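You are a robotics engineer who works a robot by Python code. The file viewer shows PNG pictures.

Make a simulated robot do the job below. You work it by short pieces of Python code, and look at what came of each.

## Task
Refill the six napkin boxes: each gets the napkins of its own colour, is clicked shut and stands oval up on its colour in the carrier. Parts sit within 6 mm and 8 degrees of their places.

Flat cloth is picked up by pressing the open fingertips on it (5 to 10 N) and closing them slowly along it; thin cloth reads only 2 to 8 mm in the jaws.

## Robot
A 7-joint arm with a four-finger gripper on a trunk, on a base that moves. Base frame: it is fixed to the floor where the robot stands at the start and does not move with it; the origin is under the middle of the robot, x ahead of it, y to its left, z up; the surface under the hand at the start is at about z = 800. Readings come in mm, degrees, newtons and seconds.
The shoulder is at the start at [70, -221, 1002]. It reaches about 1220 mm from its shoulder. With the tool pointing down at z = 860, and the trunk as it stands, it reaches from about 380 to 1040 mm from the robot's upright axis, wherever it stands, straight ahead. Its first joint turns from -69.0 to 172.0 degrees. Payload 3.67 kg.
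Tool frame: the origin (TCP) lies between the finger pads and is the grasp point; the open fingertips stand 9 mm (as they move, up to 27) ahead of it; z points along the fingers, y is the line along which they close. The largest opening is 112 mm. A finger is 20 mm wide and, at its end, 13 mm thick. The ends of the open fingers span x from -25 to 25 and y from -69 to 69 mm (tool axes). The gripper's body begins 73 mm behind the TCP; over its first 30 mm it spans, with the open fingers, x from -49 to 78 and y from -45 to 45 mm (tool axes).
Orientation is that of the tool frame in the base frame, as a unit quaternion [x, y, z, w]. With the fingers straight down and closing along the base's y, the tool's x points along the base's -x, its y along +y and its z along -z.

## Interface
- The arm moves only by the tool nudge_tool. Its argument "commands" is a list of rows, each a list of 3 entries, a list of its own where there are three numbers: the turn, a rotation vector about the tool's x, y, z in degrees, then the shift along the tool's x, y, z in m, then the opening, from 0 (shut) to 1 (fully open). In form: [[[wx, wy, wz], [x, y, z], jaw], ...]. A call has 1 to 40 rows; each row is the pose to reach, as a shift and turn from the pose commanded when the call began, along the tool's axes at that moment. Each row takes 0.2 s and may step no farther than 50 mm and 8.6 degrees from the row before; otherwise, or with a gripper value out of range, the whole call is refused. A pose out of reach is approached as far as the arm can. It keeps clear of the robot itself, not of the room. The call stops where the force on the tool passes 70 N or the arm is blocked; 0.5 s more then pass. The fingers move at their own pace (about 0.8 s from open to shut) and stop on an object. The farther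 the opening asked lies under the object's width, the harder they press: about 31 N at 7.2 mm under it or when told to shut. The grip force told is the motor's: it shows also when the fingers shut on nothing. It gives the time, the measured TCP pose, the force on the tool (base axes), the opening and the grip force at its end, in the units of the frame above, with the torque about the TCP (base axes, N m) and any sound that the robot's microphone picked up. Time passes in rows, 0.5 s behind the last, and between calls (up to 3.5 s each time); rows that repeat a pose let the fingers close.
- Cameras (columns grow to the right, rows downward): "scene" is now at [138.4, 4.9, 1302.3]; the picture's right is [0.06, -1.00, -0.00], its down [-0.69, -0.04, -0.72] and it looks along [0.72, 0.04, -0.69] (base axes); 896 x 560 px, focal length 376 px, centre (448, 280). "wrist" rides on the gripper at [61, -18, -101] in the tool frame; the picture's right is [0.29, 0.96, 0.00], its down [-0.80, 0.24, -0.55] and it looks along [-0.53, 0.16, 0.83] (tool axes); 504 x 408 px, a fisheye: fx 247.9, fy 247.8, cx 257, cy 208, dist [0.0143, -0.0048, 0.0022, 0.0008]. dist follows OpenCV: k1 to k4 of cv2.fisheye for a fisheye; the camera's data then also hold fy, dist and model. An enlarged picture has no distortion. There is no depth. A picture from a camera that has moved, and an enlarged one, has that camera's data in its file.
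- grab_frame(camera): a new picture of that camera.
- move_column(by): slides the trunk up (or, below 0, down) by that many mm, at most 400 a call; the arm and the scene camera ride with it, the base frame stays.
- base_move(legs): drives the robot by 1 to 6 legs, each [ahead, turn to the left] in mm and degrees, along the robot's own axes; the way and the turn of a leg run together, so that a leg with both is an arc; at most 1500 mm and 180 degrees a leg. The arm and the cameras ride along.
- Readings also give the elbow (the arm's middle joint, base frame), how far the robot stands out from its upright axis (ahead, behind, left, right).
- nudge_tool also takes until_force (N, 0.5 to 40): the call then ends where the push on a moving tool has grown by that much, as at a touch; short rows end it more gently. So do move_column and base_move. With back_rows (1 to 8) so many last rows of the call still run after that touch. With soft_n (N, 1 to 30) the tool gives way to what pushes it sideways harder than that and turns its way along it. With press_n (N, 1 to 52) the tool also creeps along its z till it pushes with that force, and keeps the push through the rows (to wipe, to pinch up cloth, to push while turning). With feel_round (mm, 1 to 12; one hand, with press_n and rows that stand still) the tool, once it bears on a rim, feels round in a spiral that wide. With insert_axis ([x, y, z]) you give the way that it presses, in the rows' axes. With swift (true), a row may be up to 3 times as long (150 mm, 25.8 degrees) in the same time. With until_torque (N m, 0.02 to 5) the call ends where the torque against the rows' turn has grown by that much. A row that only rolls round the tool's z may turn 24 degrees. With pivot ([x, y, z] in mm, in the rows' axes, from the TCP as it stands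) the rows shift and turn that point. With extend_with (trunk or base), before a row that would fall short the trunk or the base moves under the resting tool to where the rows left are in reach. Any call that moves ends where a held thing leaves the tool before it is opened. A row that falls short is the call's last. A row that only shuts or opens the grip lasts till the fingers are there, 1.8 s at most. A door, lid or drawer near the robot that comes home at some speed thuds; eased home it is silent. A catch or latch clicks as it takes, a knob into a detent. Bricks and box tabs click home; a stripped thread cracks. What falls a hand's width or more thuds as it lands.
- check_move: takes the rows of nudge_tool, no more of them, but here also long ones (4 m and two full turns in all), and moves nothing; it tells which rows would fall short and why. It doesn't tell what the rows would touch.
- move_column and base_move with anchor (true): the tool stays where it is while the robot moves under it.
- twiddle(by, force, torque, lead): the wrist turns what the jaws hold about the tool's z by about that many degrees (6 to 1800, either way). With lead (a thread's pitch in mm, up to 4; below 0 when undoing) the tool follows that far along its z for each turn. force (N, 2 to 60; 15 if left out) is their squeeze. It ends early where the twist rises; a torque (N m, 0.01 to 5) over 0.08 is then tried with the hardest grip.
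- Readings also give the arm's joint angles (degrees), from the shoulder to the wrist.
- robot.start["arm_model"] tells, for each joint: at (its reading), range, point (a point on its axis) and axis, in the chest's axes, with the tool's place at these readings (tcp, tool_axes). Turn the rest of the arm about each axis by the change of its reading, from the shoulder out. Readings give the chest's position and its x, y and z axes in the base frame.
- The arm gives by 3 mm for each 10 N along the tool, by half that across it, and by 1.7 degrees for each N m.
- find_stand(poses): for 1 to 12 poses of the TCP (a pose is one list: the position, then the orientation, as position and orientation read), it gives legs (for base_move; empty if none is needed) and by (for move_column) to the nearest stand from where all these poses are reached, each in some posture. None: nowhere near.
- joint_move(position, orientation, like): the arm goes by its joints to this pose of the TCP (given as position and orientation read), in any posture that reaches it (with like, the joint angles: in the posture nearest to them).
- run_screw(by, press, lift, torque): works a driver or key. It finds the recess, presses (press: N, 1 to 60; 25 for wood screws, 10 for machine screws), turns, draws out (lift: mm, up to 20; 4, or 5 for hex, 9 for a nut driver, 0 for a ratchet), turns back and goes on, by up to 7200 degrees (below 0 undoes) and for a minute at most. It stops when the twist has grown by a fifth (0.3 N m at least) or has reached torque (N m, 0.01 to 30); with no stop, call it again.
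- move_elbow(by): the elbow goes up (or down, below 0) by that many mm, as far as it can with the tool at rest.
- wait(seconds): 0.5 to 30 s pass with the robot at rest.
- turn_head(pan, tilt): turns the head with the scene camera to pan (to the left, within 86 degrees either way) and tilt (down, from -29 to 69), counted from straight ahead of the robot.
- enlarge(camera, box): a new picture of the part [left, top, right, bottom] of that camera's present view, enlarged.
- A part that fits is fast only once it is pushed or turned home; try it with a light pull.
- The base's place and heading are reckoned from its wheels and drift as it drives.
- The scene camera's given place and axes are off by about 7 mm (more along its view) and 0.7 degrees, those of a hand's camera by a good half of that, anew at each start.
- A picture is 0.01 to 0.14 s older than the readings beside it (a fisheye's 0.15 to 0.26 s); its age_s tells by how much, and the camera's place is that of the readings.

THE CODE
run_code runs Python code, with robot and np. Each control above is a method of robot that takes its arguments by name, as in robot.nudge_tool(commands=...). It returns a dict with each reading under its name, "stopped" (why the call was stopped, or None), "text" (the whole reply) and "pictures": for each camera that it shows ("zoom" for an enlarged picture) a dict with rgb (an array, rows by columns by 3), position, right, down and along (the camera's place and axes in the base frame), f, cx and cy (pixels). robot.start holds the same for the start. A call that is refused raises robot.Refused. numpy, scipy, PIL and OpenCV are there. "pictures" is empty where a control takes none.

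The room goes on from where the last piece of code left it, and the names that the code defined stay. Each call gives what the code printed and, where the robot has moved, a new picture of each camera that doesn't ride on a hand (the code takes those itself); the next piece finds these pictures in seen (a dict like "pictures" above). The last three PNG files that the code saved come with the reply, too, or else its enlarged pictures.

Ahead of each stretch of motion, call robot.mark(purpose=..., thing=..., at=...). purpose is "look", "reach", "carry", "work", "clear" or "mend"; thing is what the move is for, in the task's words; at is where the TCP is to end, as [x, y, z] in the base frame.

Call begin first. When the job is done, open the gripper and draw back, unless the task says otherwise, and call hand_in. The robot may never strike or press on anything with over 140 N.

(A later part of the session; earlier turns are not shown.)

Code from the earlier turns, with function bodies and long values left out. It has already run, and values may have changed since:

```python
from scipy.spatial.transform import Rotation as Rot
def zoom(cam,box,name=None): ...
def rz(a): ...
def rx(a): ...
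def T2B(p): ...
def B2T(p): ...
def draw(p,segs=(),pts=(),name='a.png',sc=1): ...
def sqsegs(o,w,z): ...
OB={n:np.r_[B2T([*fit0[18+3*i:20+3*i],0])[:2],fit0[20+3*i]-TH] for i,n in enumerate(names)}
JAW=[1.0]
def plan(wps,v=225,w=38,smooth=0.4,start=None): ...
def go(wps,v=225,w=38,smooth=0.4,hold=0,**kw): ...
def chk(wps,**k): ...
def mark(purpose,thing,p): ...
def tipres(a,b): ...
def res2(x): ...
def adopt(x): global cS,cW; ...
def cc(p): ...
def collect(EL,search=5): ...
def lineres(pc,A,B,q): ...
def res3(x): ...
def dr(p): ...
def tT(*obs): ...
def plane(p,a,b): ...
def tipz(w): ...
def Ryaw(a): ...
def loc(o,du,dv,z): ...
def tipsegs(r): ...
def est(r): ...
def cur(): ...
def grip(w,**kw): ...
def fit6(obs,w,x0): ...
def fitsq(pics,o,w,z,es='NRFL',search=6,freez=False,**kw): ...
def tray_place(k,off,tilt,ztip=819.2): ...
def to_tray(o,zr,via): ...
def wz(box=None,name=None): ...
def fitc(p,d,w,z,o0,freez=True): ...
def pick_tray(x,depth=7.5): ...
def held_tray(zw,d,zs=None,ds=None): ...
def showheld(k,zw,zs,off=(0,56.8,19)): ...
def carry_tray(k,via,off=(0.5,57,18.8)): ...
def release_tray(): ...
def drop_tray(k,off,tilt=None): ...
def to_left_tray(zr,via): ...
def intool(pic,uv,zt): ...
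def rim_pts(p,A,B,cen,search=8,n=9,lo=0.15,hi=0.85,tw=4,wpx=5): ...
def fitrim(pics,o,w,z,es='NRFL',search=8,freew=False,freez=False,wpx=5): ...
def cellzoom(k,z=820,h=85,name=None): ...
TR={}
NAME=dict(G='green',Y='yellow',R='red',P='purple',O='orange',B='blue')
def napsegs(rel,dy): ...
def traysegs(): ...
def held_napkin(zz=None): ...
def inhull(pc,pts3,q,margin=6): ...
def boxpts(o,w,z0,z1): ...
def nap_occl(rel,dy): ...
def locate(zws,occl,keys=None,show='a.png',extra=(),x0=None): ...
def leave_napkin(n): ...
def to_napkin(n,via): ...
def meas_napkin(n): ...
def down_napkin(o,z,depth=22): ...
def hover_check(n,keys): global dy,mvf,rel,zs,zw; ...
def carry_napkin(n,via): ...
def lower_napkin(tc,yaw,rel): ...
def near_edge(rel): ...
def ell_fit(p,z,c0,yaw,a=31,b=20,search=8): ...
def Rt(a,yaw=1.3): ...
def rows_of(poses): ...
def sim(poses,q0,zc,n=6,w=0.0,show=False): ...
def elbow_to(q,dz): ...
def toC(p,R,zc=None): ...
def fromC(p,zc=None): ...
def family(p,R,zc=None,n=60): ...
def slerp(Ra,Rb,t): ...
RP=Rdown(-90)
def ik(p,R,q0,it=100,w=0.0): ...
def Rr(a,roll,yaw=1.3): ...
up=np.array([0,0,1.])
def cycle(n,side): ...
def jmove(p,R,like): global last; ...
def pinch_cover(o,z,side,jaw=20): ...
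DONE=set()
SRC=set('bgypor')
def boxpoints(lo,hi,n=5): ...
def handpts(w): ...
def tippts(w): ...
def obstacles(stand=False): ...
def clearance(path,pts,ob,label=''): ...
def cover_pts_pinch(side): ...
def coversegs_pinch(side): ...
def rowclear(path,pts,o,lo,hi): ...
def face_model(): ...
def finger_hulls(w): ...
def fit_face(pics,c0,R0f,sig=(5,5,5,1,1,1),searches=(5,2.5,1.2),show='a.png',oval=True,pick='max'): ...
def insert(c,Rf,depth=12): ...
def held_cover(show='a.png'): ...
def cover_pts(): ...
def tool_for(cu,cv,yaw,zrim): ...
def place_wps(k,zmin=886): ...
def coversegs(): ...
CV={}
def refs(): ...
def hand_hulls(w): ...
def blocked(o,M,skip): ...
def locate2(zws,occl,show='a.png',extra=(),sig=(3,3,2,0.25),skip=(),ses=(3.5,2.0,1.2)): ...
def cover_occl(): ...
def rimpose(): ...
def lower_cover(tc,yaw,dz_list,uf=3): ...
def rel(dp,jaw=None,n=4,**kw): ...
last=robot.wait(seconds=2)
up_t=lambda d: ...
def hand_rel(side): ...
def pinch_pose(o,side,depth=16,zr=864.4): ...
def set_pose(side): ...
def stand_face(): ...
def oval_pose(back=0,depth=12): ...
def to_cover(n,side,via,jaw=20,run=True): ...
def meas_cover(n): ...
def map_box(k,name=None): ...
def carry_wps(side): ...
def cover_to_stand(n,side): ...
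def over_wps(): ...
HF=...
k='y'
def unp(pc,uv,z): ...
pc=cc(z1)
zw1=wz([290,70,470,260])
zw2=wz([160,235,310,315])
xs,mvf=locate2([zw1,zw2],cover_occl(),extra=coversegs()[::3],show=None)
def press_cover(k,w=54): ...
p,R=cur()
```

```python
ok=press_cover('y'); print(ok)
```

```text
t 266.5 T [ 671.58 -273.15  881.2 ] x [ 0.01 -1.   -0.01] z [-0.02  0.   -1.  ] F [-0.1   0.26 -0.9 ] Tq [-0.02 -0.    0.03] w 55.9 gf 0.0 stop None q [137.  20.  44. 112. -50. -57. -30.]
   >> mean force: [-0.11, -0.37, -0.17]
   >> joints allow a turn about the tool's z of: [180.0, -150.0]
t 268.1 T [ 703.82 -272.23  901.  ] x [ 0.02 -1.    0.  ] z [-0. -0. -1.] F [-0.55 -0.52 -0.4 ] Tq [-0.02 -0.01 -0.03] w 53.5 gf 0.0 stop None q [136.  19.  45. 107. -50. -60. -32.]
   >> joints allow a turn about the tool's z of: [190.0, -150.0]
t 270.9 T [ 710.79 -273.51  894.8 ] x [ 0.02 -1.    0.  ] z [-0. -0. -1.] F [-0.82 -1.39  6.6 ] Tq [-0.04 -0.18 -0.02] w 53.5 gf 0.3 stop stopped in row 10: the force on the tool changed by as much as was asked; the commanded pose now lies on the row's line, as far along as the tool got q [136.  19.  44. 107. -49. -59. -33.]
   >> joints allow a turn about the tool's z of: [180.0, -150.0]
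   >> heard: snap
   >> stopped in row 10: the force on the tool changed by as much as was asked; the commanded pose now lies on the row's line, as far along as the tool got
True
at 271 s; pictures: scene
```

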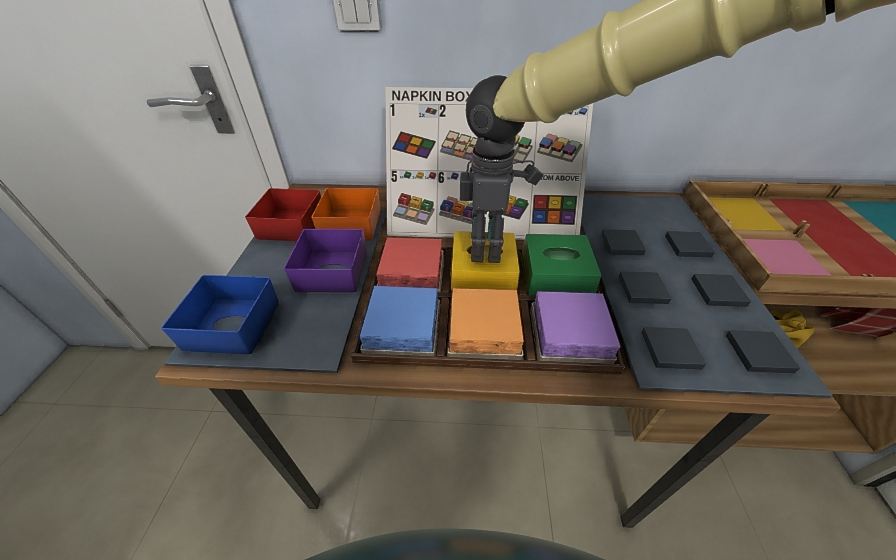

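```python
DONE.add('y'); CV['y']=np.array([707.6,-272.5,1.1])
n='r'; side=-1
p,R=cur(); pp,Rp=pinch_pose(OB[n],side); print(pp,Rp.round(2))
via=[((720,-100,965),rx(15)@RP,30)]
wps=[(p+up*22,None,None,70),(np.r_[p[:2],935],None,None,160)]+via+[(pp+[0,-18,62],Rp,20)]
rows,path=plan(wps); ob=obstacles()
clearance(path[2:],tippts(30),ob,'tips'); clearance(path,handpts(30),ob,'hand'); chk(wps)
```

```text
[784.1  149.58 869.78] [[ 0.   -1.    0.03]
 [-0.84  0.01  0.54]
 [-0.54 -0.03 -0.84]]
tips 12 [(30, 0, 'cell y'), (31, 11, 'cover r'), (37, 9, 'cover p'), (38, 9, 'cover o')]
hand 14 [(45, 0, 'cell y'), (66, 13, 'cover r'), (67, 13, 'cover p'), (69, 0, 'cell g')]
14 rows; every row is in reach
at 271 s; pictures: scene
```

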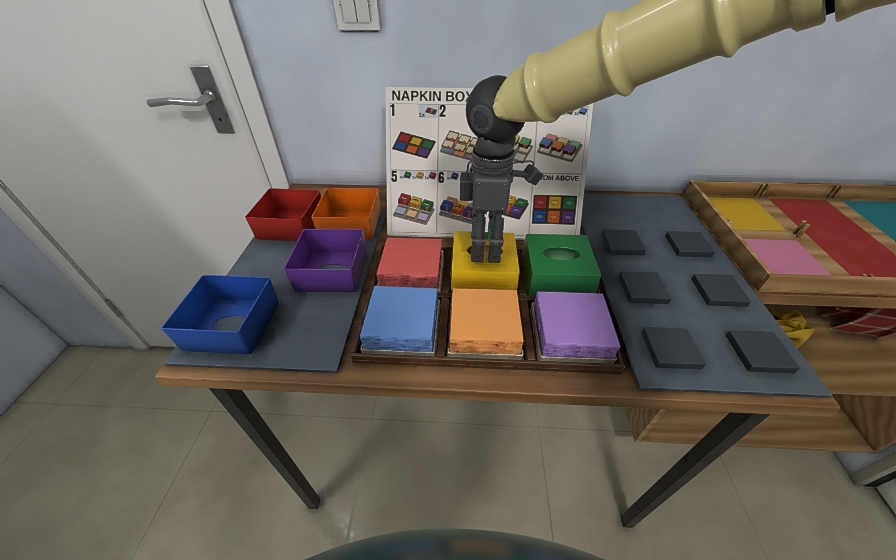

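```python
to_cover('r',-1,via)
o,z=meas_cover('r'); map_box('y','b.png')
pp,Rp=pinch_pose(o,-1,zr=z); ob=obstacles(); ob.pop('cover r')
clearance([(pp,Rp)],handpts(20),ob,'hand'); clearance([(pp,Rp)],tippts(20),ob,'tips')
```

```text
tips 12 [(30, 0, 'cell y'), (31, 11, 'cover r'), (37, 9, 'cover p'), (38, 9, 'cover o')]
hand 14 [(45, 0, 'cell y'), (66, 13, 'cover r'), (67, 13, 'cover p'), (69, 0, 'cell g')]
t 275.1 T [784.45 131.62 927.2 ] x [-0.   -0.84 -0.54] z [ 0.02  0.54 -0.84] F [-0.34  0.47 -0.2 ] Tq [-0.03 -0.03  0.02] w 20.5 gf 0.0 stop None q [117.  -4.  64.  73. -38. -44. -32.]
   >> joints allow a turn about the tool's z of: [150.0, -150.0]
r [846.09 163.14  -0.79] 862.7 0.11 model [843.43 162.68  -0.76]
box y [ 706.48 -271.92    1.09] off cell [-1.16  0.52 -0.05] 0.44
hand 1 [(21, 0, 'cover o'), (21, 0, 'cover p'), (60, 0, 'table'), (101, 0, 'cell r')]
tips 1 [(25, 0, 'table'), (34, 0, 'cover p'), (35, 0, 'cover o'), (151, 0, 'cover b')]
at 275 s; pictures: scene, a.png, b.png
```

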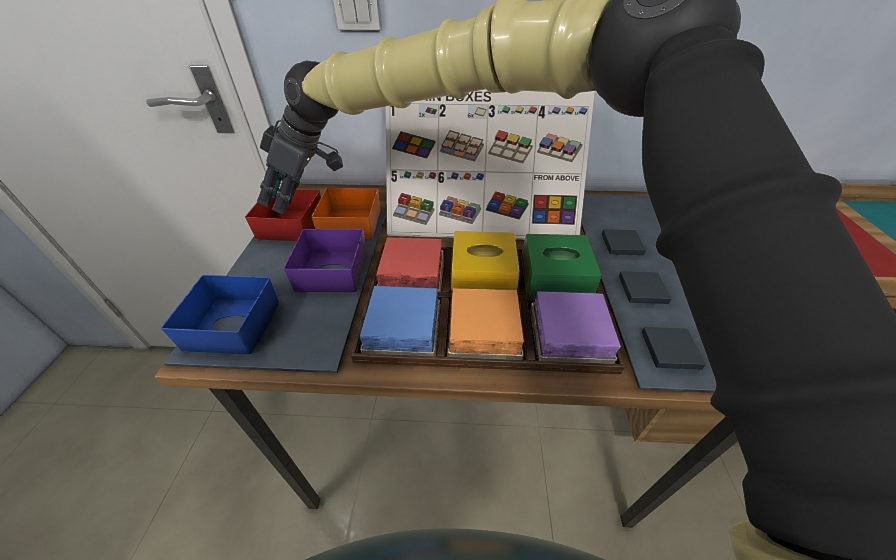

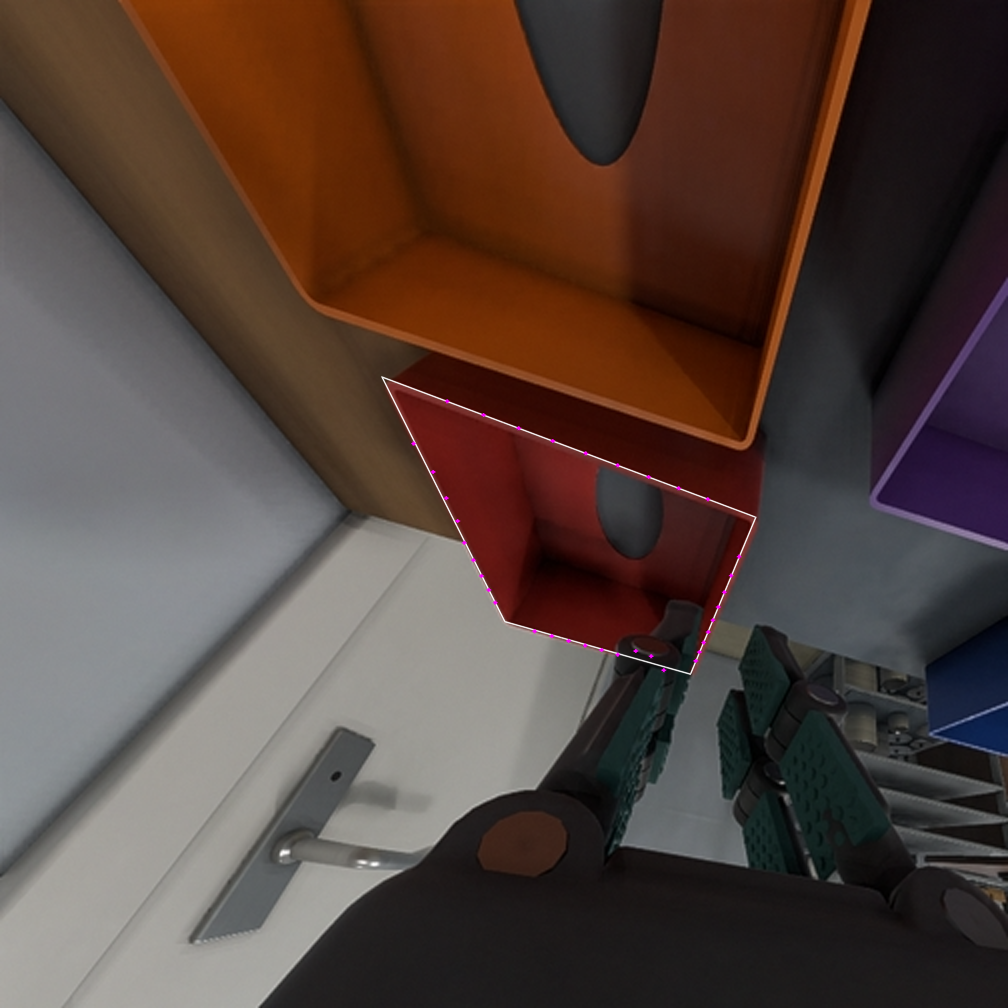

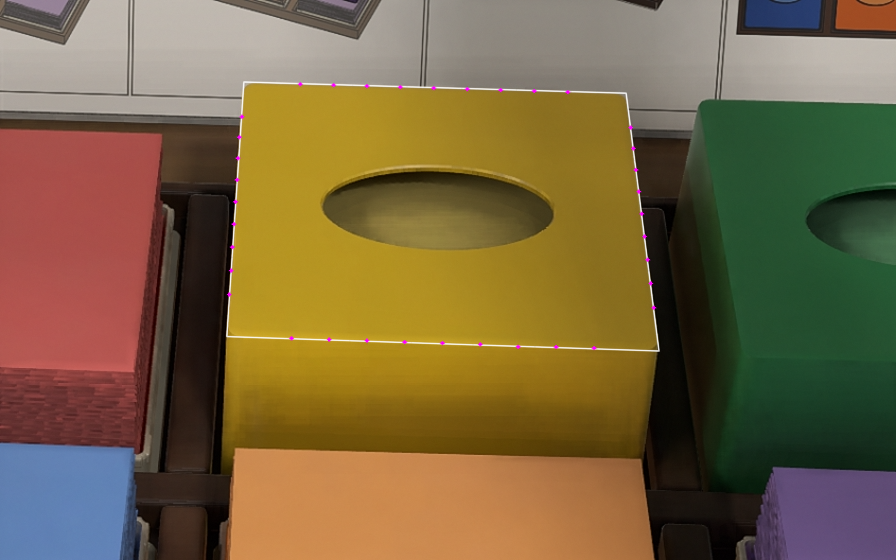

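```python
pinch_cover(o,z,-1)
SRC.discard('r'); wps=carry_wps(-1); rows,path=plan(wps)
clearance(path[3:],cover_pts_pinch(-1),obstacles(),'cover'); clearance(path[:4],cover_pts_pinch(-1),{k_:v_ for k_,v_ in obstacles().items() if k_!='table'},'cover0'); clearance(path,handpts(2),obstacles(),'hand'); chk(wps)
zw=wz([100,60,400,300]); draw(cc(zw),coversegs_pinch(-1),name='a.png',sc=1.5)
```

```text
t 277.0 T [785.97 149.93 868.2 ] x [ 0.   -0.84 -0.54] z [ 0.03  0.54 -0.84] F [-0.1   0.26  0.6 ] Tq [ 0.01 -0.    0.05] w 20.5 gf 0.0 stop None q [114.  -7.  61.  72. -38. -40. -33.]
   >> joints allow a turn about the tool's z of: [150.0, -150.0]
t 277.5 T [786.1  149.98 867.8 ] x [ 0.01 -0.84 -0.54] z [ 0.03  0.54 -0.84] F [-0.65 -0.48 -0.5 ] Tq [ 0.05 -0.02  0.02] w 2.1 gf 26.5 stop None q [114.  -7.  61.  72. -39. -40. -33.]
   >> mean force: [-0.03, 0.26, 0.25]
   >> joints allow a turn about the tool's z of: [150.0, -150.0]
cover 19 [(5, 18, 'cell p'), (17, 0, 'cover o'), (19, 17, 'cell g'), (28, 3, 'cover p')]
cover0 4 [(11, 0, 'cover o'), (32, 3, 'cover p'), (169, 3, 'cover b'), (177, 3, 'cell r')]
hand 22 [(25, 0, 'cover o'), (25, 0, 'cover p'), (64, 0, 'table'), (69, 21, 'cell p')]
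22 rows; every row is in reach
at 278 s; pictures: scene, a.png
```

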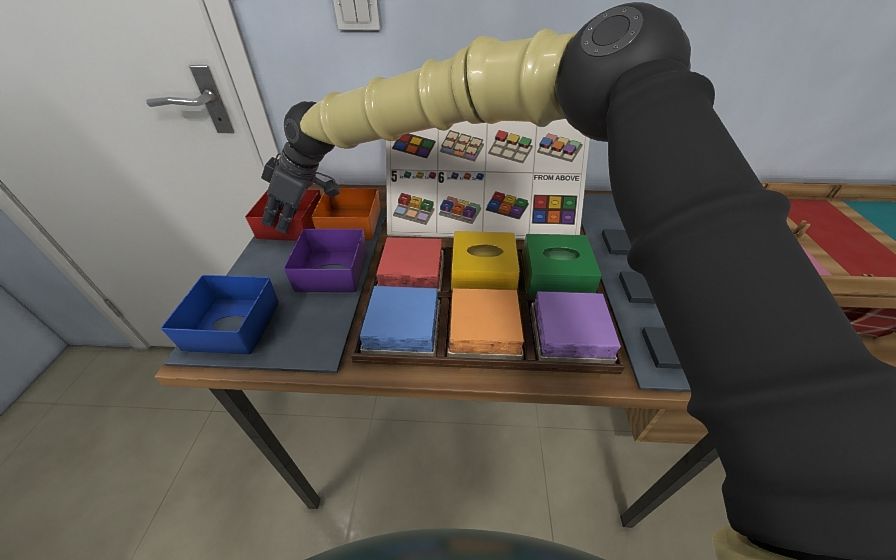

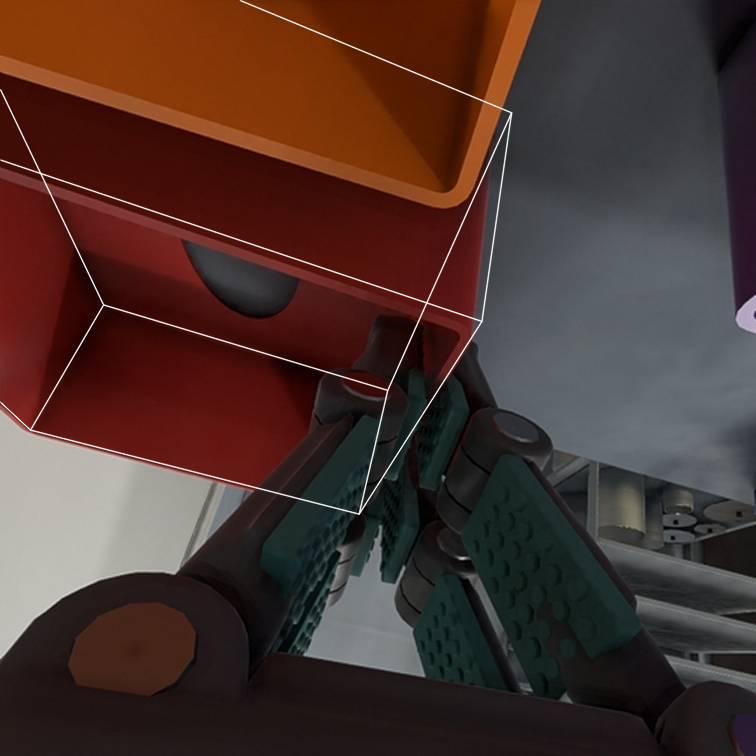

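```python
side=-1; cover_to_stand('r',-1)
zw=wz([100,60,400,300]); draw(cc(zw),coversegs_pinch(-1),name='b.png',sc=1.5)
```

```text
cover 19 [(5, 18, 'cell p'), (17, 0, 'cover o'), (19, 17, 'cell g'), (28, 3, 'cover p')]
hand 22 [(25, 0, 'cover o'), (25, 0, 'cover p'), (64, 0, 'table'), (69, 21, 'cell p')]
t 282.2 T [ 509.48 -383.13  933.1 ] x [ 0.03 -0.57  0.82] z [ 0.04 -0.82 -0.57] F [-0.55  0.24 -0.4 ] Tq [0.04 0.04 0.02] w 2.1 gf 26.1 stop None q [154.  -2.  38. 130. -54. -83. -16.]
   >> joints allow a turn about the tool's z of: [60.0, -170.0]
at 282 s; pictures: scene, a.png, b.png
```

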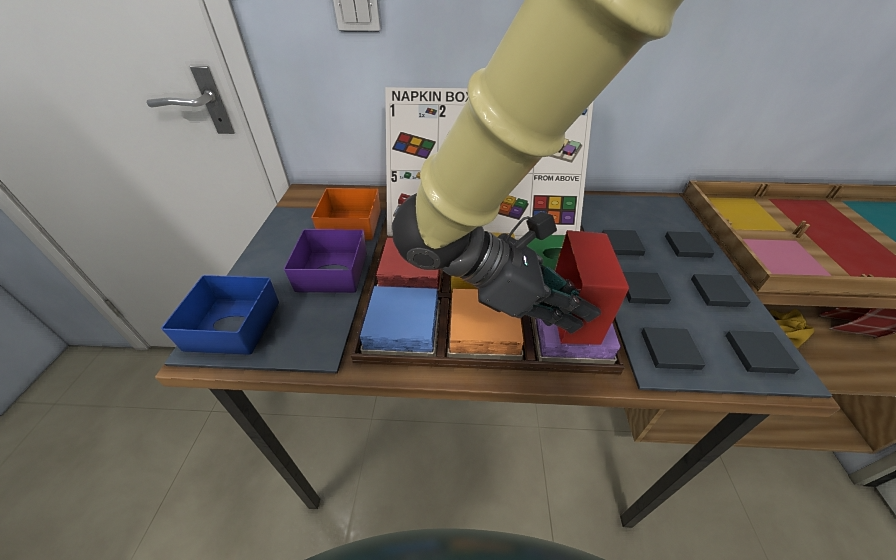

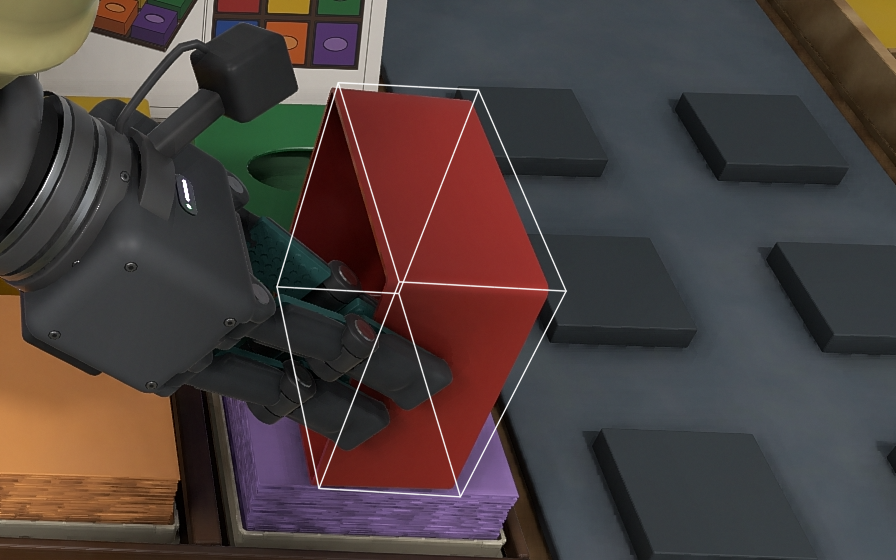

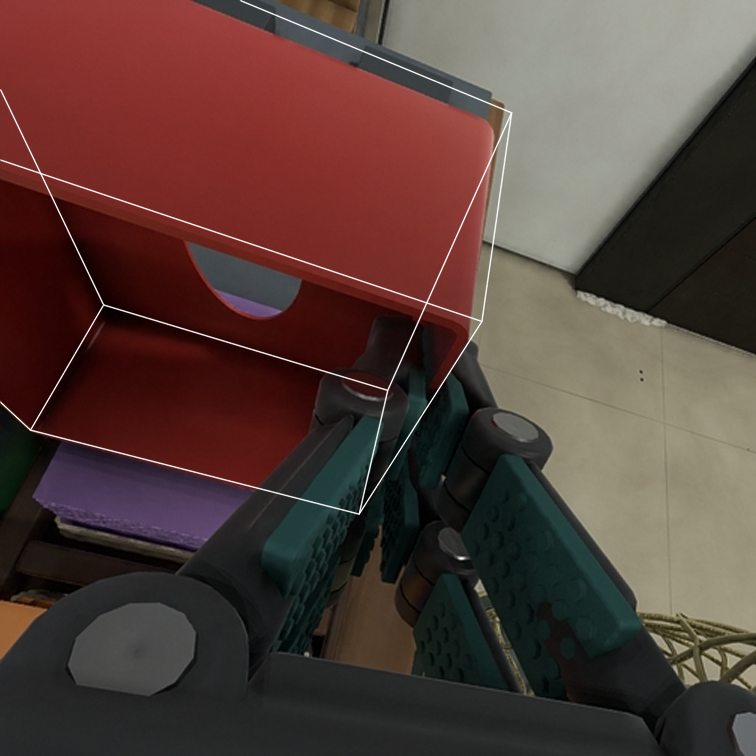

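```python
def set_down(n,side):
    ps_,Rs=set_pose(side)
    go([(ps_-up*3,Rs,None)],v=20,smooth=0.2,until_force=3)
    if not last['stopped']: print('no touch'); return False
    mark('clear',NAME[n.upper()]+' box cover, let go on its side',cur()[0]); grip(20)
    zs=zoom('scene',[480,205,720,365]); draw(cc(zs),coversegs_pinch(side),name='a.png')
    wps=over_wps(); rows,path=plan(wps); ob=obstacles(True)
    clearance(path[4:],tippts(30),ob,'tips'); clearance(path,handpts(40),ob,'hand'); chk(wps); return True
set_down('r',-1)
```

```text
t 283.6 T [ 509.1  -382.75  926.5 ] x [ 0.02 -0.56  0.83] z [ 0.04 -0.82 -0.56] F [-0.43 -0.25  2.7 ] Tq [-0.01 -0.03 -0.04] w 2.1 gf 26.7 stop stopped in row 4: the force on the tool changed by as much as was asked; the commanded pose now lies on the row's line, as far along as the tool got q [153.  -3.  38. 130. -54. -82. -15.]
   >> joints allow a turn about the tool's z of: [50.0, -170.0]
   >> stopped in row 4: the force on the tool changed by as much as was asked; the commanded pose now lies on the row's line, as far along as the tool got
t 284.1 T [ 508.16 -381.9   926.8 ] x [ 0.03 -0.57  0.82] z [ 0.04 -0.82 -0.57] F [-0.28 -0.64 -0.2 ] Tq [ 0.04 -0.01  0.03] w 20.1 gf 0.0 stop None q [153.  -3.  38. 130. -55. -82. -15.]
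   >> mean force: [0.26, -0.08, 0.02]
   >> joints allow a turn about the tool's z of: [50.0, -170.0]
tips 32 [(13, 31, 'standing'), (23, 31, 'cell g'), (33, 31, 'cell p'), (69, 31, 'pedestals')]
hand 36 [(8, 0, 'standing'), (25, 35, 'pedestals'), (33, 35, 'cell g'), (40, 35, 'table')]
36 rows; would fall short: row 34, 35, 36 (row 34: joint 4 at its end (1 is at the shoulder); short by 5.0 mm and 139.0 degrees; another posture of the arm reaches the last pose; with extend_with the robot looks for a place from which the rows are in reach)
at 284 s; pictures: scene, a.png
```

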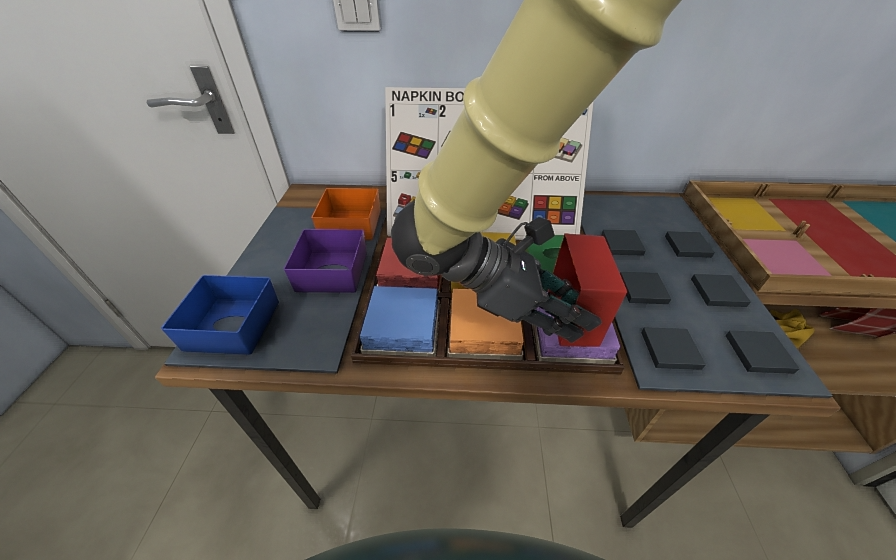

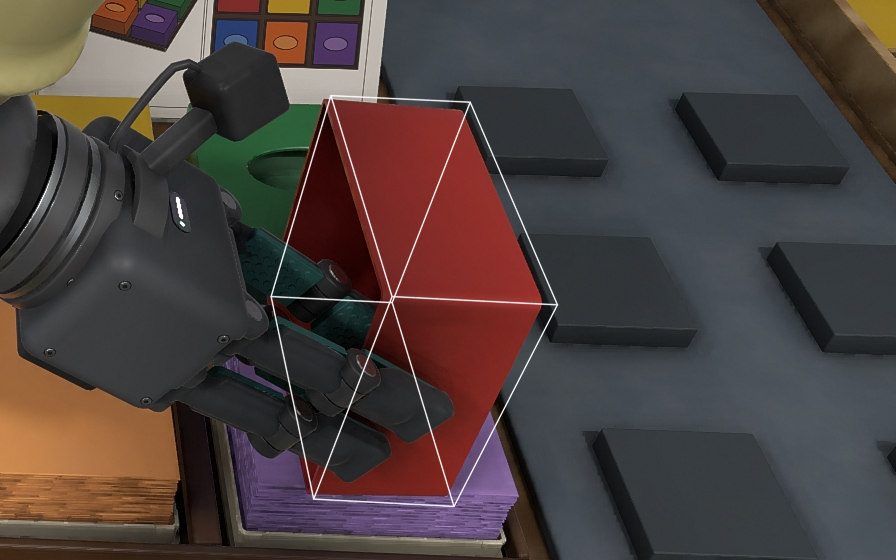

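```python
def over_wps2(u3=None,u4=None,a3=(-30,30),a4=(15,85),a5=(60,145),z4=1030,v5=-512):
    p,R=cur(); po,Ro=oval_pose(); pre=oval_pose(28)[0]
    u3=p[0]*0.6+po[0]*0.4 if u3 is None else u3; u4=po[0]-10 if u4 is None else u4
    return [(p-22*R[:,2],None,20,70),(p-57*R[:,2]+up*7,None,20,130),(np.array([u3,-348,1014]),Rr(*a3),30),(np.array([u4,-440,z4]),Rr(*a4),50),(np.array([po[0],v5,985]),Rr(*a5),60),(pre+[0,-12,14],Rr(86,176),60),(pre,Ro,60,80)]
for kw in [dict(),dict(u3=580),dict(u3=600,u4=615),dict(u3=570,u4=610),dict(u3=580,a3=(-30,15),a4=(15,70),a5=(60,135)),dict(u3=580,a3=(-35,35),a4=(5,95),a5=(55,150))]:
    print(kw,end=' '); chk(over_wps2(**kw))
```

```text
{} 36 rows; would fall short: row 34, 35, 36 (row 34: joint 4 at its end (1 is at the shoulder); short by 5.0 mm and 139.0 degrees; another posture of the arm reaches the last pose; with extend_with the robot looks for a place from which the rows are in reach)
{'u3': 580} 36 rows; would fall short: row 34, 35, 36 (row 34: joint 4 at its end (1 is at the shoulder); short by 5.0 mm and 139.0 degrees; another posture of the arm reaches the last pose; with extend_with the robot looks for a place from which the rows are in reach)
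{'u3': 600, 'u4': 615} 36 rows; would fall short: row 34, 35, 36 (row 34: joint 4 at its end (1 is at the shoulder); short by 5.0 mm and 139.0 degrees; another posture of the arm reaches the last pose; with extend_with the robot looks for a place from which the rows are in reach)
{'u3': 570, 'u4': 610} 36 rows; would fall short: row 34, 35, 36 (row 34: joint 4 at its end (1 is at the shoulder); short by 5.0 mm and 139.0 degrees; another posture of the arm reaches the last pose; with extend_with the robot looks for a place from which the rows are in reach)
{'u3': 580, 'a3': (-30, 15), 'a4': (15, 70), 'a5': (60, 135)} 36 rows; would fall short: row 34, 35, 36 (row 34: joint 4 at its end (1 is at the shoulder); short by 5.0 mm and 139.0 degrees; another posture of the arm reaches the last pose; with extend_with the robot looks for a place from which the rows are in reach)
{'u3': 580, 'a3': (-35, 35), 'a4': (5, 95), 'a5': (55, 150)} 36 rows; would fall short: row 34, 35, 36 (row 34: joint 4 at its end (1 is at the shoulder); short by 5.0 mm and 139.0 degrees; another posture of the arm reaches the last pose; with extend_with the robot looks for a place from which the rows are in reach)
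at 284 s; pictures: scene
```

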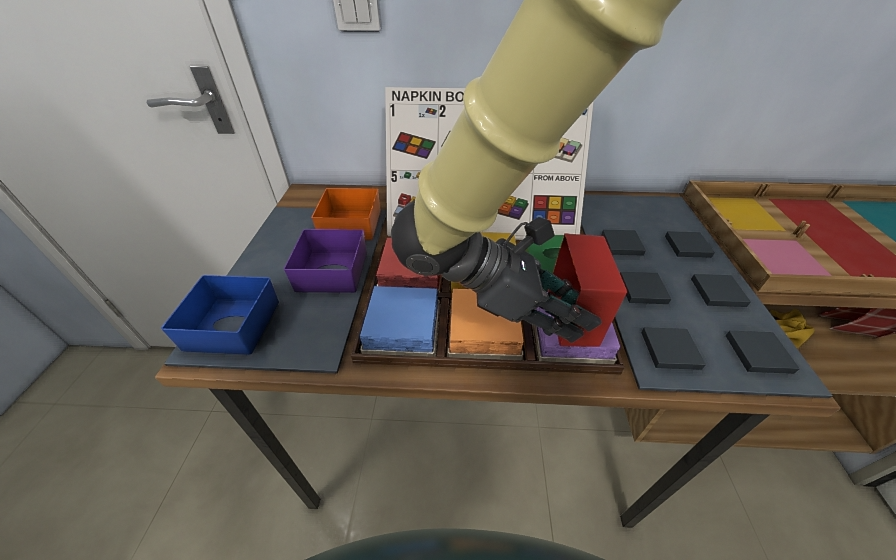

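```python
rows,path=plan(over_wps())
for r_ in rows[29:]: print(r_,round(np.linalg.norm(r_[0]),1))
def unwrap(rows):
    prev=np.zeros(3)
    for r_ in rows:
        v=np.array(r_[0]); a=np.linalg.norm(v)
        if a>90:
            v2=v*(a-360)/a
            if np.linalg.norm(v2-prev)<np.linalg.norm(v-prev): v=v2
        r_[0]=v.round(3).tolist(); prev=v
    return rows
print(robot.check_move(commands=unwrap(rows))['text'])
```

```text
[[-144.48, -32.811, 78.767], [0.10772, -0.09087, 0.0849], 0.5357] 167.8
[[-151.704, -26.384, 74.371], [0.09661, -0.09096, 0.08953], 0.5357] 171.0
[[-158.557, -19.632, 69.523], [0.0855, -0.09106, 0.09416], 0.5357] 174.2
[[-164.973, -12.623, 64.211], [0.0743, -0.09116, 0.09866], 0.5357] 177.5
[[169.82, 6.338, -58.085], [0.06157, -0.09139, 0.10106], 0.5357] 179.6
[[169.784, 2.492, -52.479], [0.05121, -0.09167, 0.10115], 0.5357] 177.7
[[169.769, 1.274, -50.35], [0.04685, -0.0918, 0.10069], 0.5357] 177.1
every row is in reach
at 284 s; pictures: scene
```

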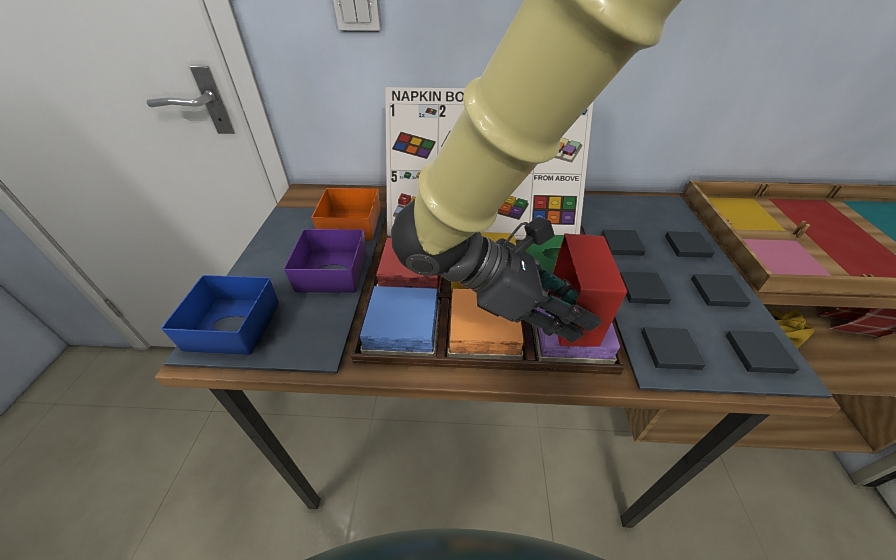

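```python
_plan0=plan
def plan(*a,**kw):
    rows,path=_plan0(*a,**kw); return unwrap(rows),path
def to_oval(n):
    mark('reach',NAME[n.upper()]+' box cover, by its oval',oval_pose()[0]); go(over_wps())
    zw=wz([105,30,335,270]); return fit_face([zw],*stand_face(),sig=(8,8,8,4,4,2))
c,Rf=to_oval('r')
```

```text
t 292.5 T [ 607.61 -485.99  908.  ] x [ 0.01 -0.03  1.  ] z [0.   1.   0.03] F [-0.34 -0.29 -0.1 ] Tq [-0.   -0.01  0.01] w 60.0 gf 0.0 stop None q [140.  66.  17. 120.  29. -57.  51.]
   >> joints allow a turn about the tool's z of: [160.0, -240.0]
face shift [ 2.98 -1.05  7.24 -0.07  0.04  0.  ] n 70 med 0.14
at 293 s; pictures: scene, a.png
```

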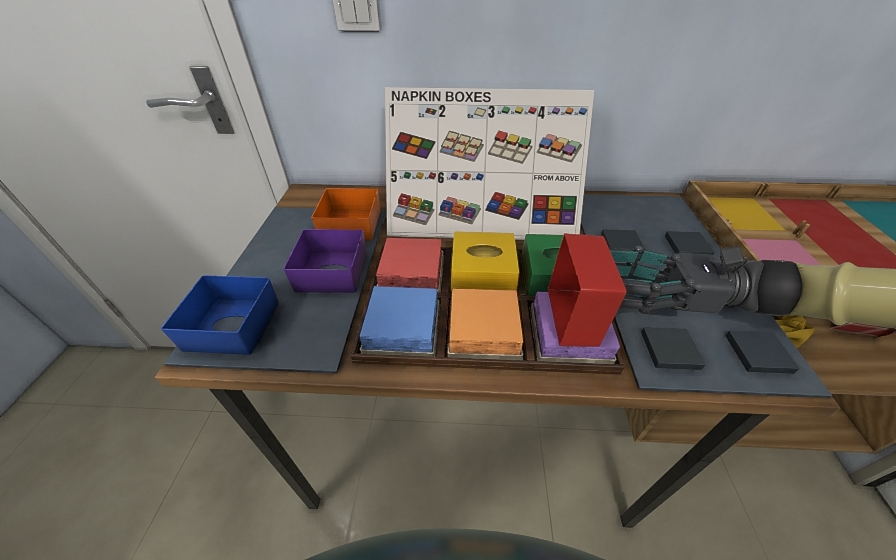

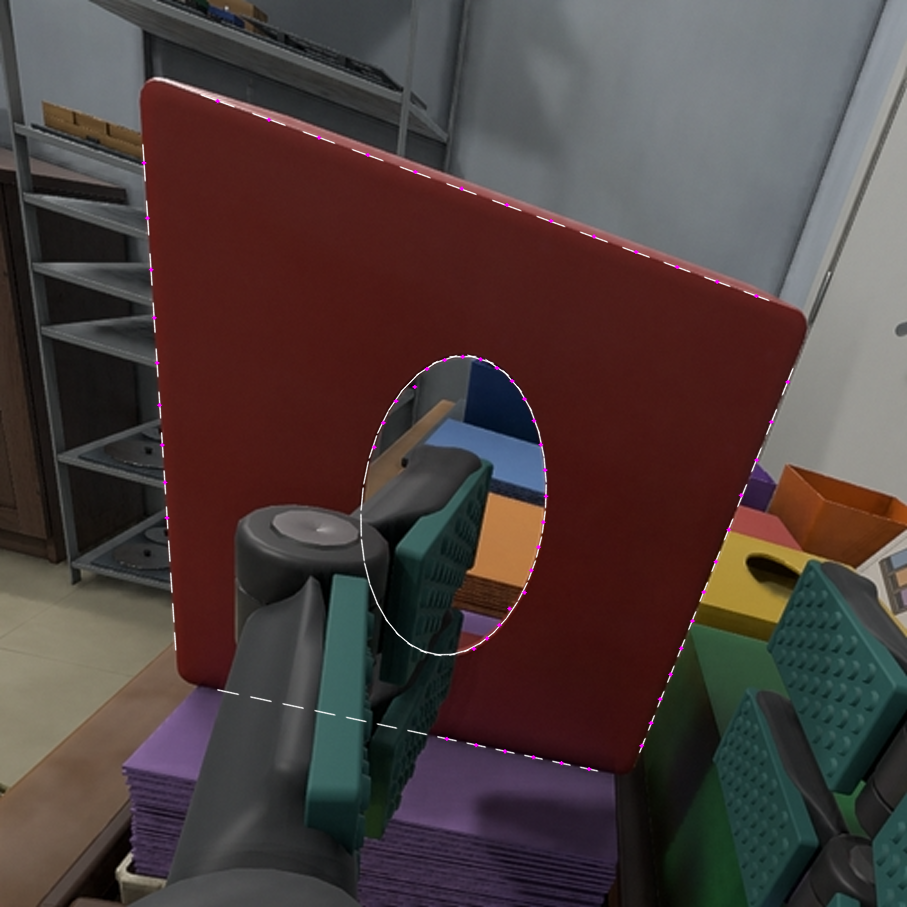

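```python
def take_oval(c,Rf,k):
    global HF
    pg,Rg=insert(c,Rf)
    if last['stopped'] is not None or np.linalg.norm(last['force'])>3: raise RuntimeError('touch')
    grip(36)
    HF=[np.array([0,-35.5,13.2]),rx(1.47)]; held_cover()
    wps=place_wps(k); rows,path=plan(wps); ob=obstacles()
    clearance(path[2:],cover_pts(),ob,'cover'); clearance(path,handpts(46),ob,'hand'); clearance(path,tippts(46),ob,'tips'); chk(wps)
k='r'; take_oval(c,Rf,k)
```

```text
t 294.5 T [ 603.14 -451.12  912.3 ] x [-0.   -0.03  1.  ] z [0.   1.   0.03] F [-0.63  0.06 -0.7 ] Tq [0.02 0.02 0.01] w 57.9 gf 0.0 stop None q [137.  64.  21. 122.  33. -53.  48.]
   >> joints allow a turn about the tool's z of: [150.0, -250.0]
t 295.1 T [ 604.03 -452.59  911.7 ] x [-0.01 -0.03  1.  ] z [0.   1.   0.03] F [ 0.61 -0.59  0.5 ] Tq [-0.04 -0.02 -0.03] w 46.1 gf 28.6 stop None q [137.  64.  21. 122.  33. -54.  48.]
   >> mean force: [0.37, 0.09, 0.03]
   >> joints allow a turn about the tool's z of: [150.0, -250.0]
face shift [-0.46 -0.35 -1.17  0.31  0.44  0.25] n 58 med 0.25
in hand [ -0.46 -35.82  12.02] [1.78 0.43 0.26]
cover 30 [(8, 29, 'cell r'), (17, 24, 'cell y'), (23, 29, 'cell b'), (25, 0, 'cell g')]
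hand 32 [(23, 0, 'cell g'), (31, 0, 'pedestals'), (39, 0, 'cell p'), (47, 0, 'table')]
tips 32 [(25, 0, 'cell g'), (39, 0, 'cell p'), (51, 31, 'cell r'), (54, 31, 'cell b')]
32 rows; every row is in reach
at 295 s; pictures: scene, a.png
```

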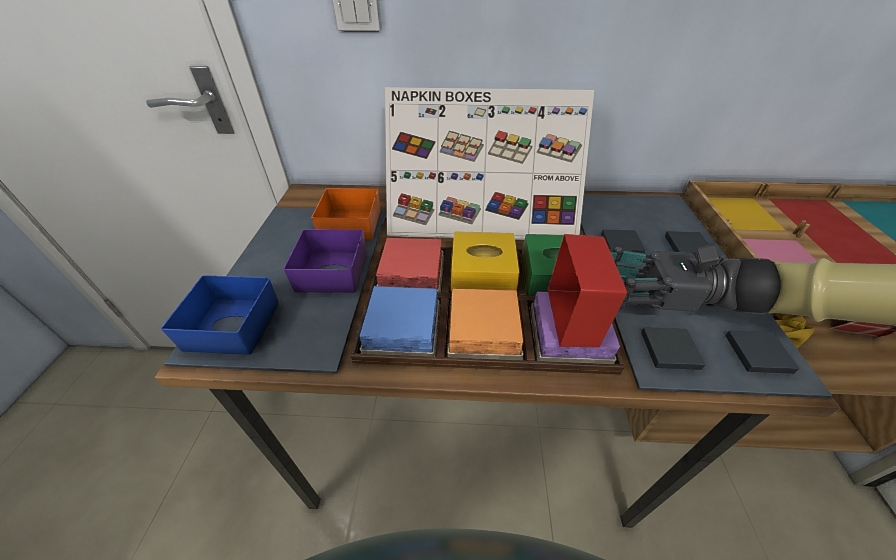

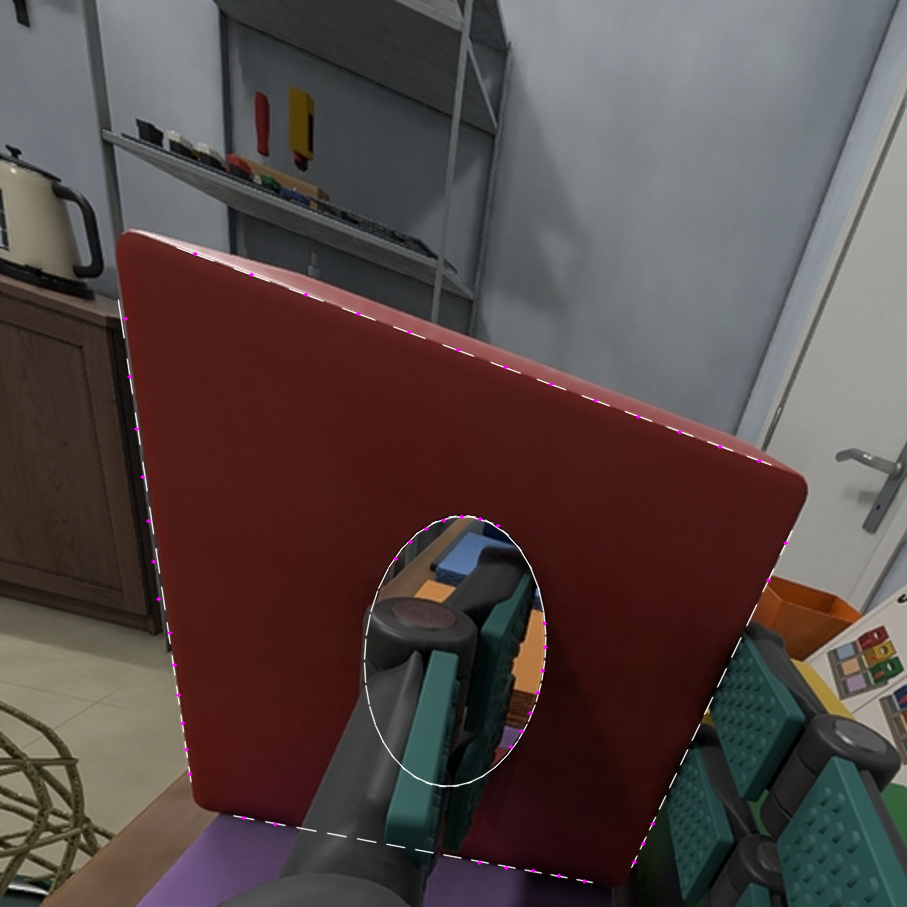

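```python
def chroma(pic):
    im=pic['rgb'].astype(float); q=dict(pic); s=im.sum(2,keepdims=True)+30
    q['rgb']=np.clip((im+10)/s*330,0,255).astype(np.uint8); return q
p,R=cur(); zw=wz([95,0,345,270])
for pic in (zw,chroma(zw)):
    c_,Rf_=fit_face([pic],p+R@HF[0],R@HF[1],sig=(8,8,8,4,4,3),searches=(2.5,1.2,0.7),show='a.png')
    print(R.T@(c_-p),np.degrees(Rot.from_matrix(R.T@Rf_).as_rotvec()))
```

```text
face shift [-0.    0.    0.04 -0.07 -0.12  0.01] n 58 med 0.23
[ -0.47 -35.82  12.06] [1.71 0.31 0.27]
face shift [-0.07 -0.05  0.41 -0.22 -0.36  0.04] n 58 med 0.15
[ -0.53 -35.88  12.43] [1.56 0.07 0.29]
at 295 s; pictures: a.png
```

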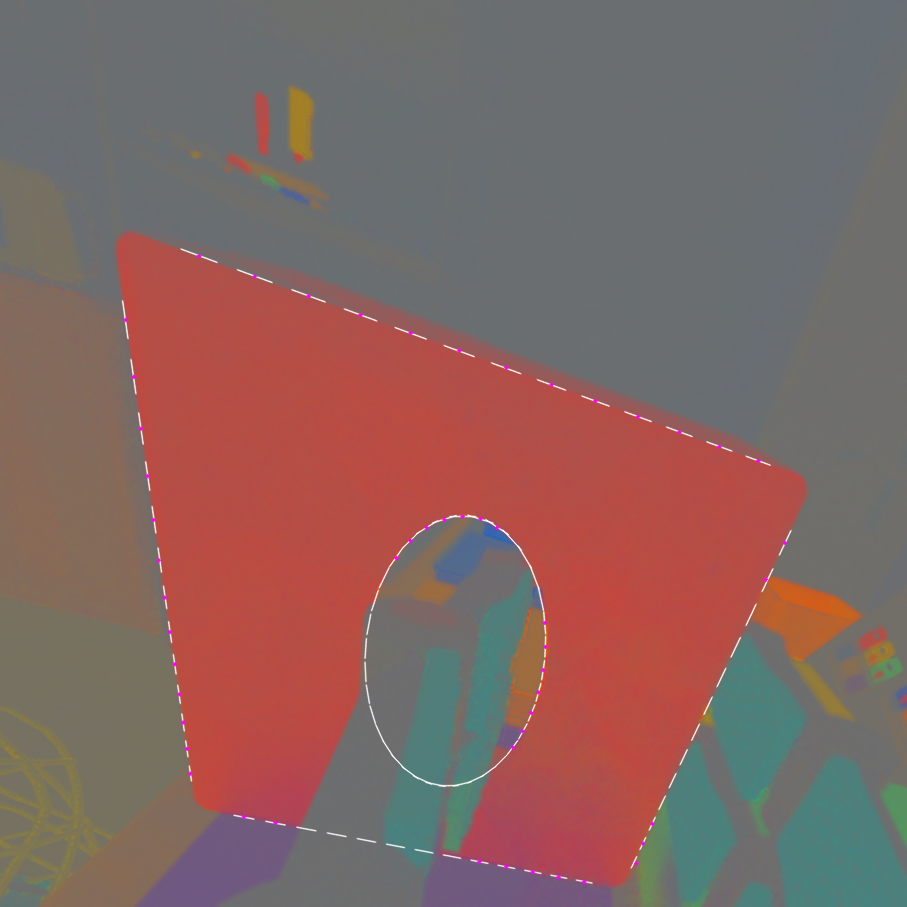

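```python
HF[0]=R.T@(c_-p); HF[1]=R.T@Rf_
def held_cover(show='a.png'):
    p,R=cur(); zw=chroma(wz([95,0,345,270]))
    c,Rf=fit_face([zw],p+R@HF[0],R@HF[1],sig=(8,8,8,4,4,3),searches=(4,2,1),show=show)
    HF[0]=R.T@(c-p); HF[1]=R.T@Rf; print('in hand',HF[0],np.degrees(Rot.from_matrix(HF[1]).as_rotvec()))
mark('carry','red box cover, oval up over the red napkins',tool_for(*TR[k],820.5)[0]); go(place_wps(k))
zw1=wz([290,70,470,260]); zw2=wz([170,0,340,150]); xs,mvf=locate2([zw1,zw2],cover_occl(),extra=coversegs()[::3])
print(rimpose(),mvf([*TR[k][:2],820.5]))
zs=cellzoom(k,850,95); draw(cc(zs),coversegs()+sqsegs(TR[k],114.9,820.5),name='b.png')
```

```text
t 301.8 T [ 665.85 -133.37  929.  ] x [ 0.03 -1.   -0.01] z [-0.03  0.01 -1.  ] F [ 0.47  0.34 -0.9 ] Tq [-0.02  0.01 -0.03] w 46.1 gf 28.8 stop None q [139.   6.  49. 102. -38. -58. -30.]
   >> joints allow a turn about the tool's z of: [120.0, -160.0]
shift [2.2  0.45 1.54 0.22] n 101 med 0.42 {'yNmax': (3, -0.2), 'yLmax': (12, 0.0), 'bNinner': (10, -0.0), 'bRinner': (1, -0.3), 'bRrim': (3, 5.5), 'oNinner': (6, 0.5), 'oFinner': (2, -0.5), 'oLinner': (13, 0.2), 'oFrim': (3, 6.6), 'oLrim': (1, 7.2)}
(array([ 701.81, -132.12,  857.2 ]), np.float64(1.3710697738563218), array([ 0.  ,  0.01, -1.  ])) [ 704.2  -132.63  822.04]
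at 302 s; pictures: scene, a.png, b.png
```

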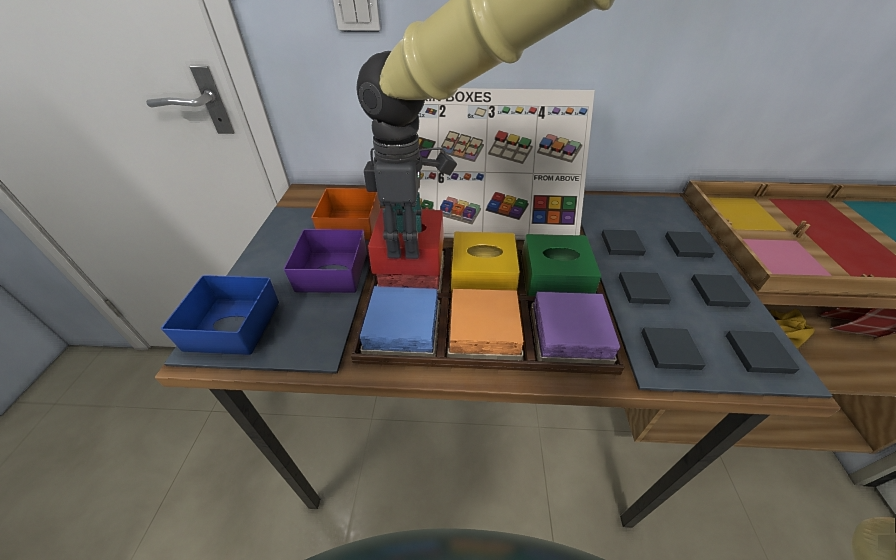

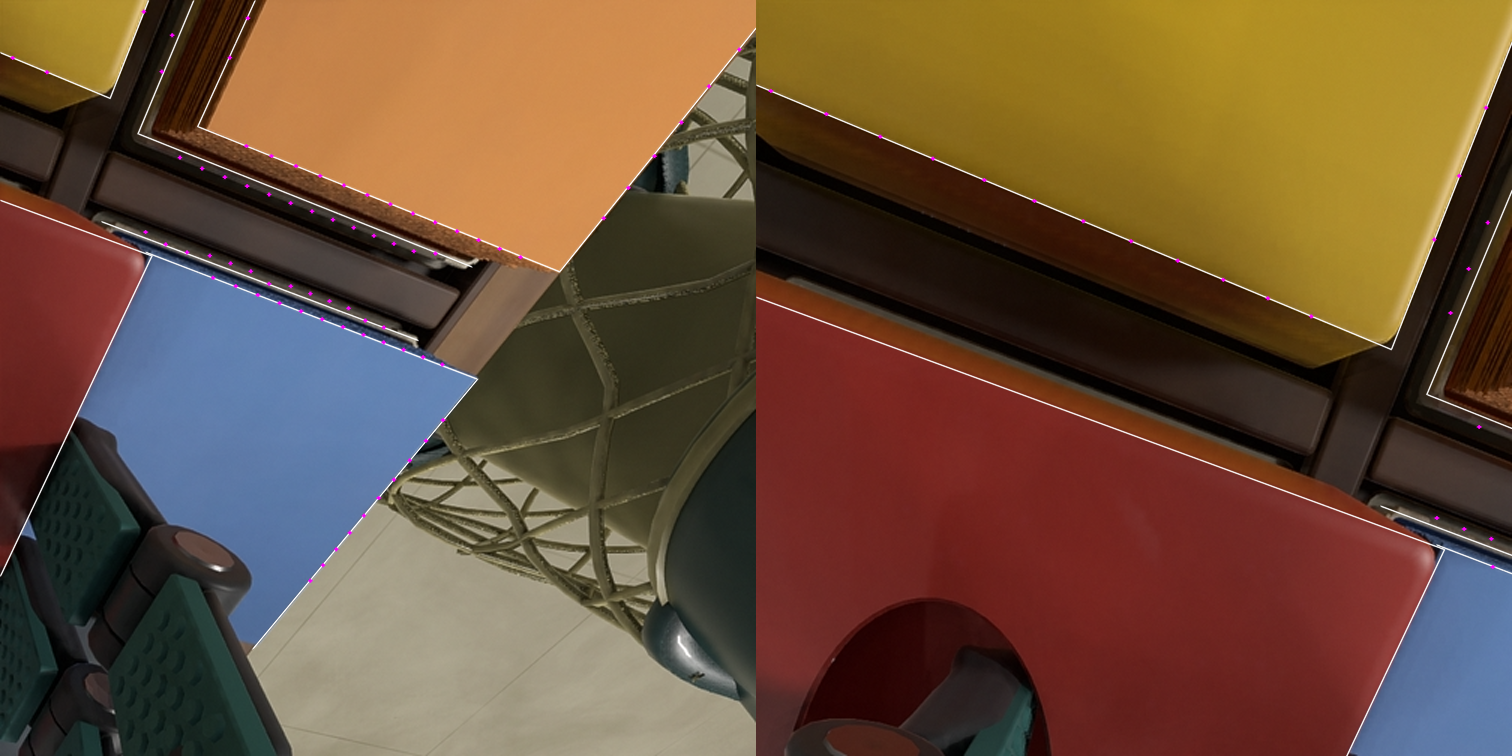

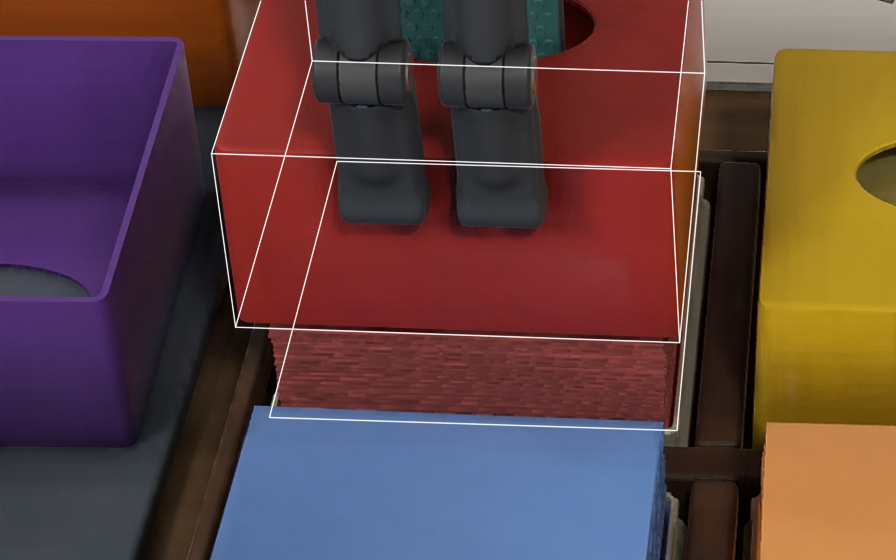

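```python
z3=wz([265,65,335,135]); pc=cc(z3)
im=z3['rgb'].astype(float); z3b=dict(z3); z3b['rgb']=np.clip((im/255)**0.6*255,0,255).astype(np.uint8)
def mvsegs(S): return [(T2B(mvf(B2T(a))),T2B(mvf(B2T(b)))) for a,b in S]
draw(cc(z3b),coversegs()+mvsegs(sqsegs(TR[k],119.1,808.8)),name='a.png',sc=2)
z4=wz([165,25,235,95]); z4['rgb']=np.clip((z4['rgb']/255.)**0.6*255,0,255).astype(np.uint8)
draw(cc(z4),coversegs()+mvsegs(sqsegs(TR[k],119.1,808.8)),name='b.png',sc=2)
z1=zoom('scene',[420,265,462,296]); draw(cc(z1),coversegs()+sqsegs(TR[k],114.9,820.5),name='c.png')
```

```text
at 302 s; pictures: a.png, b.png, c.png
```

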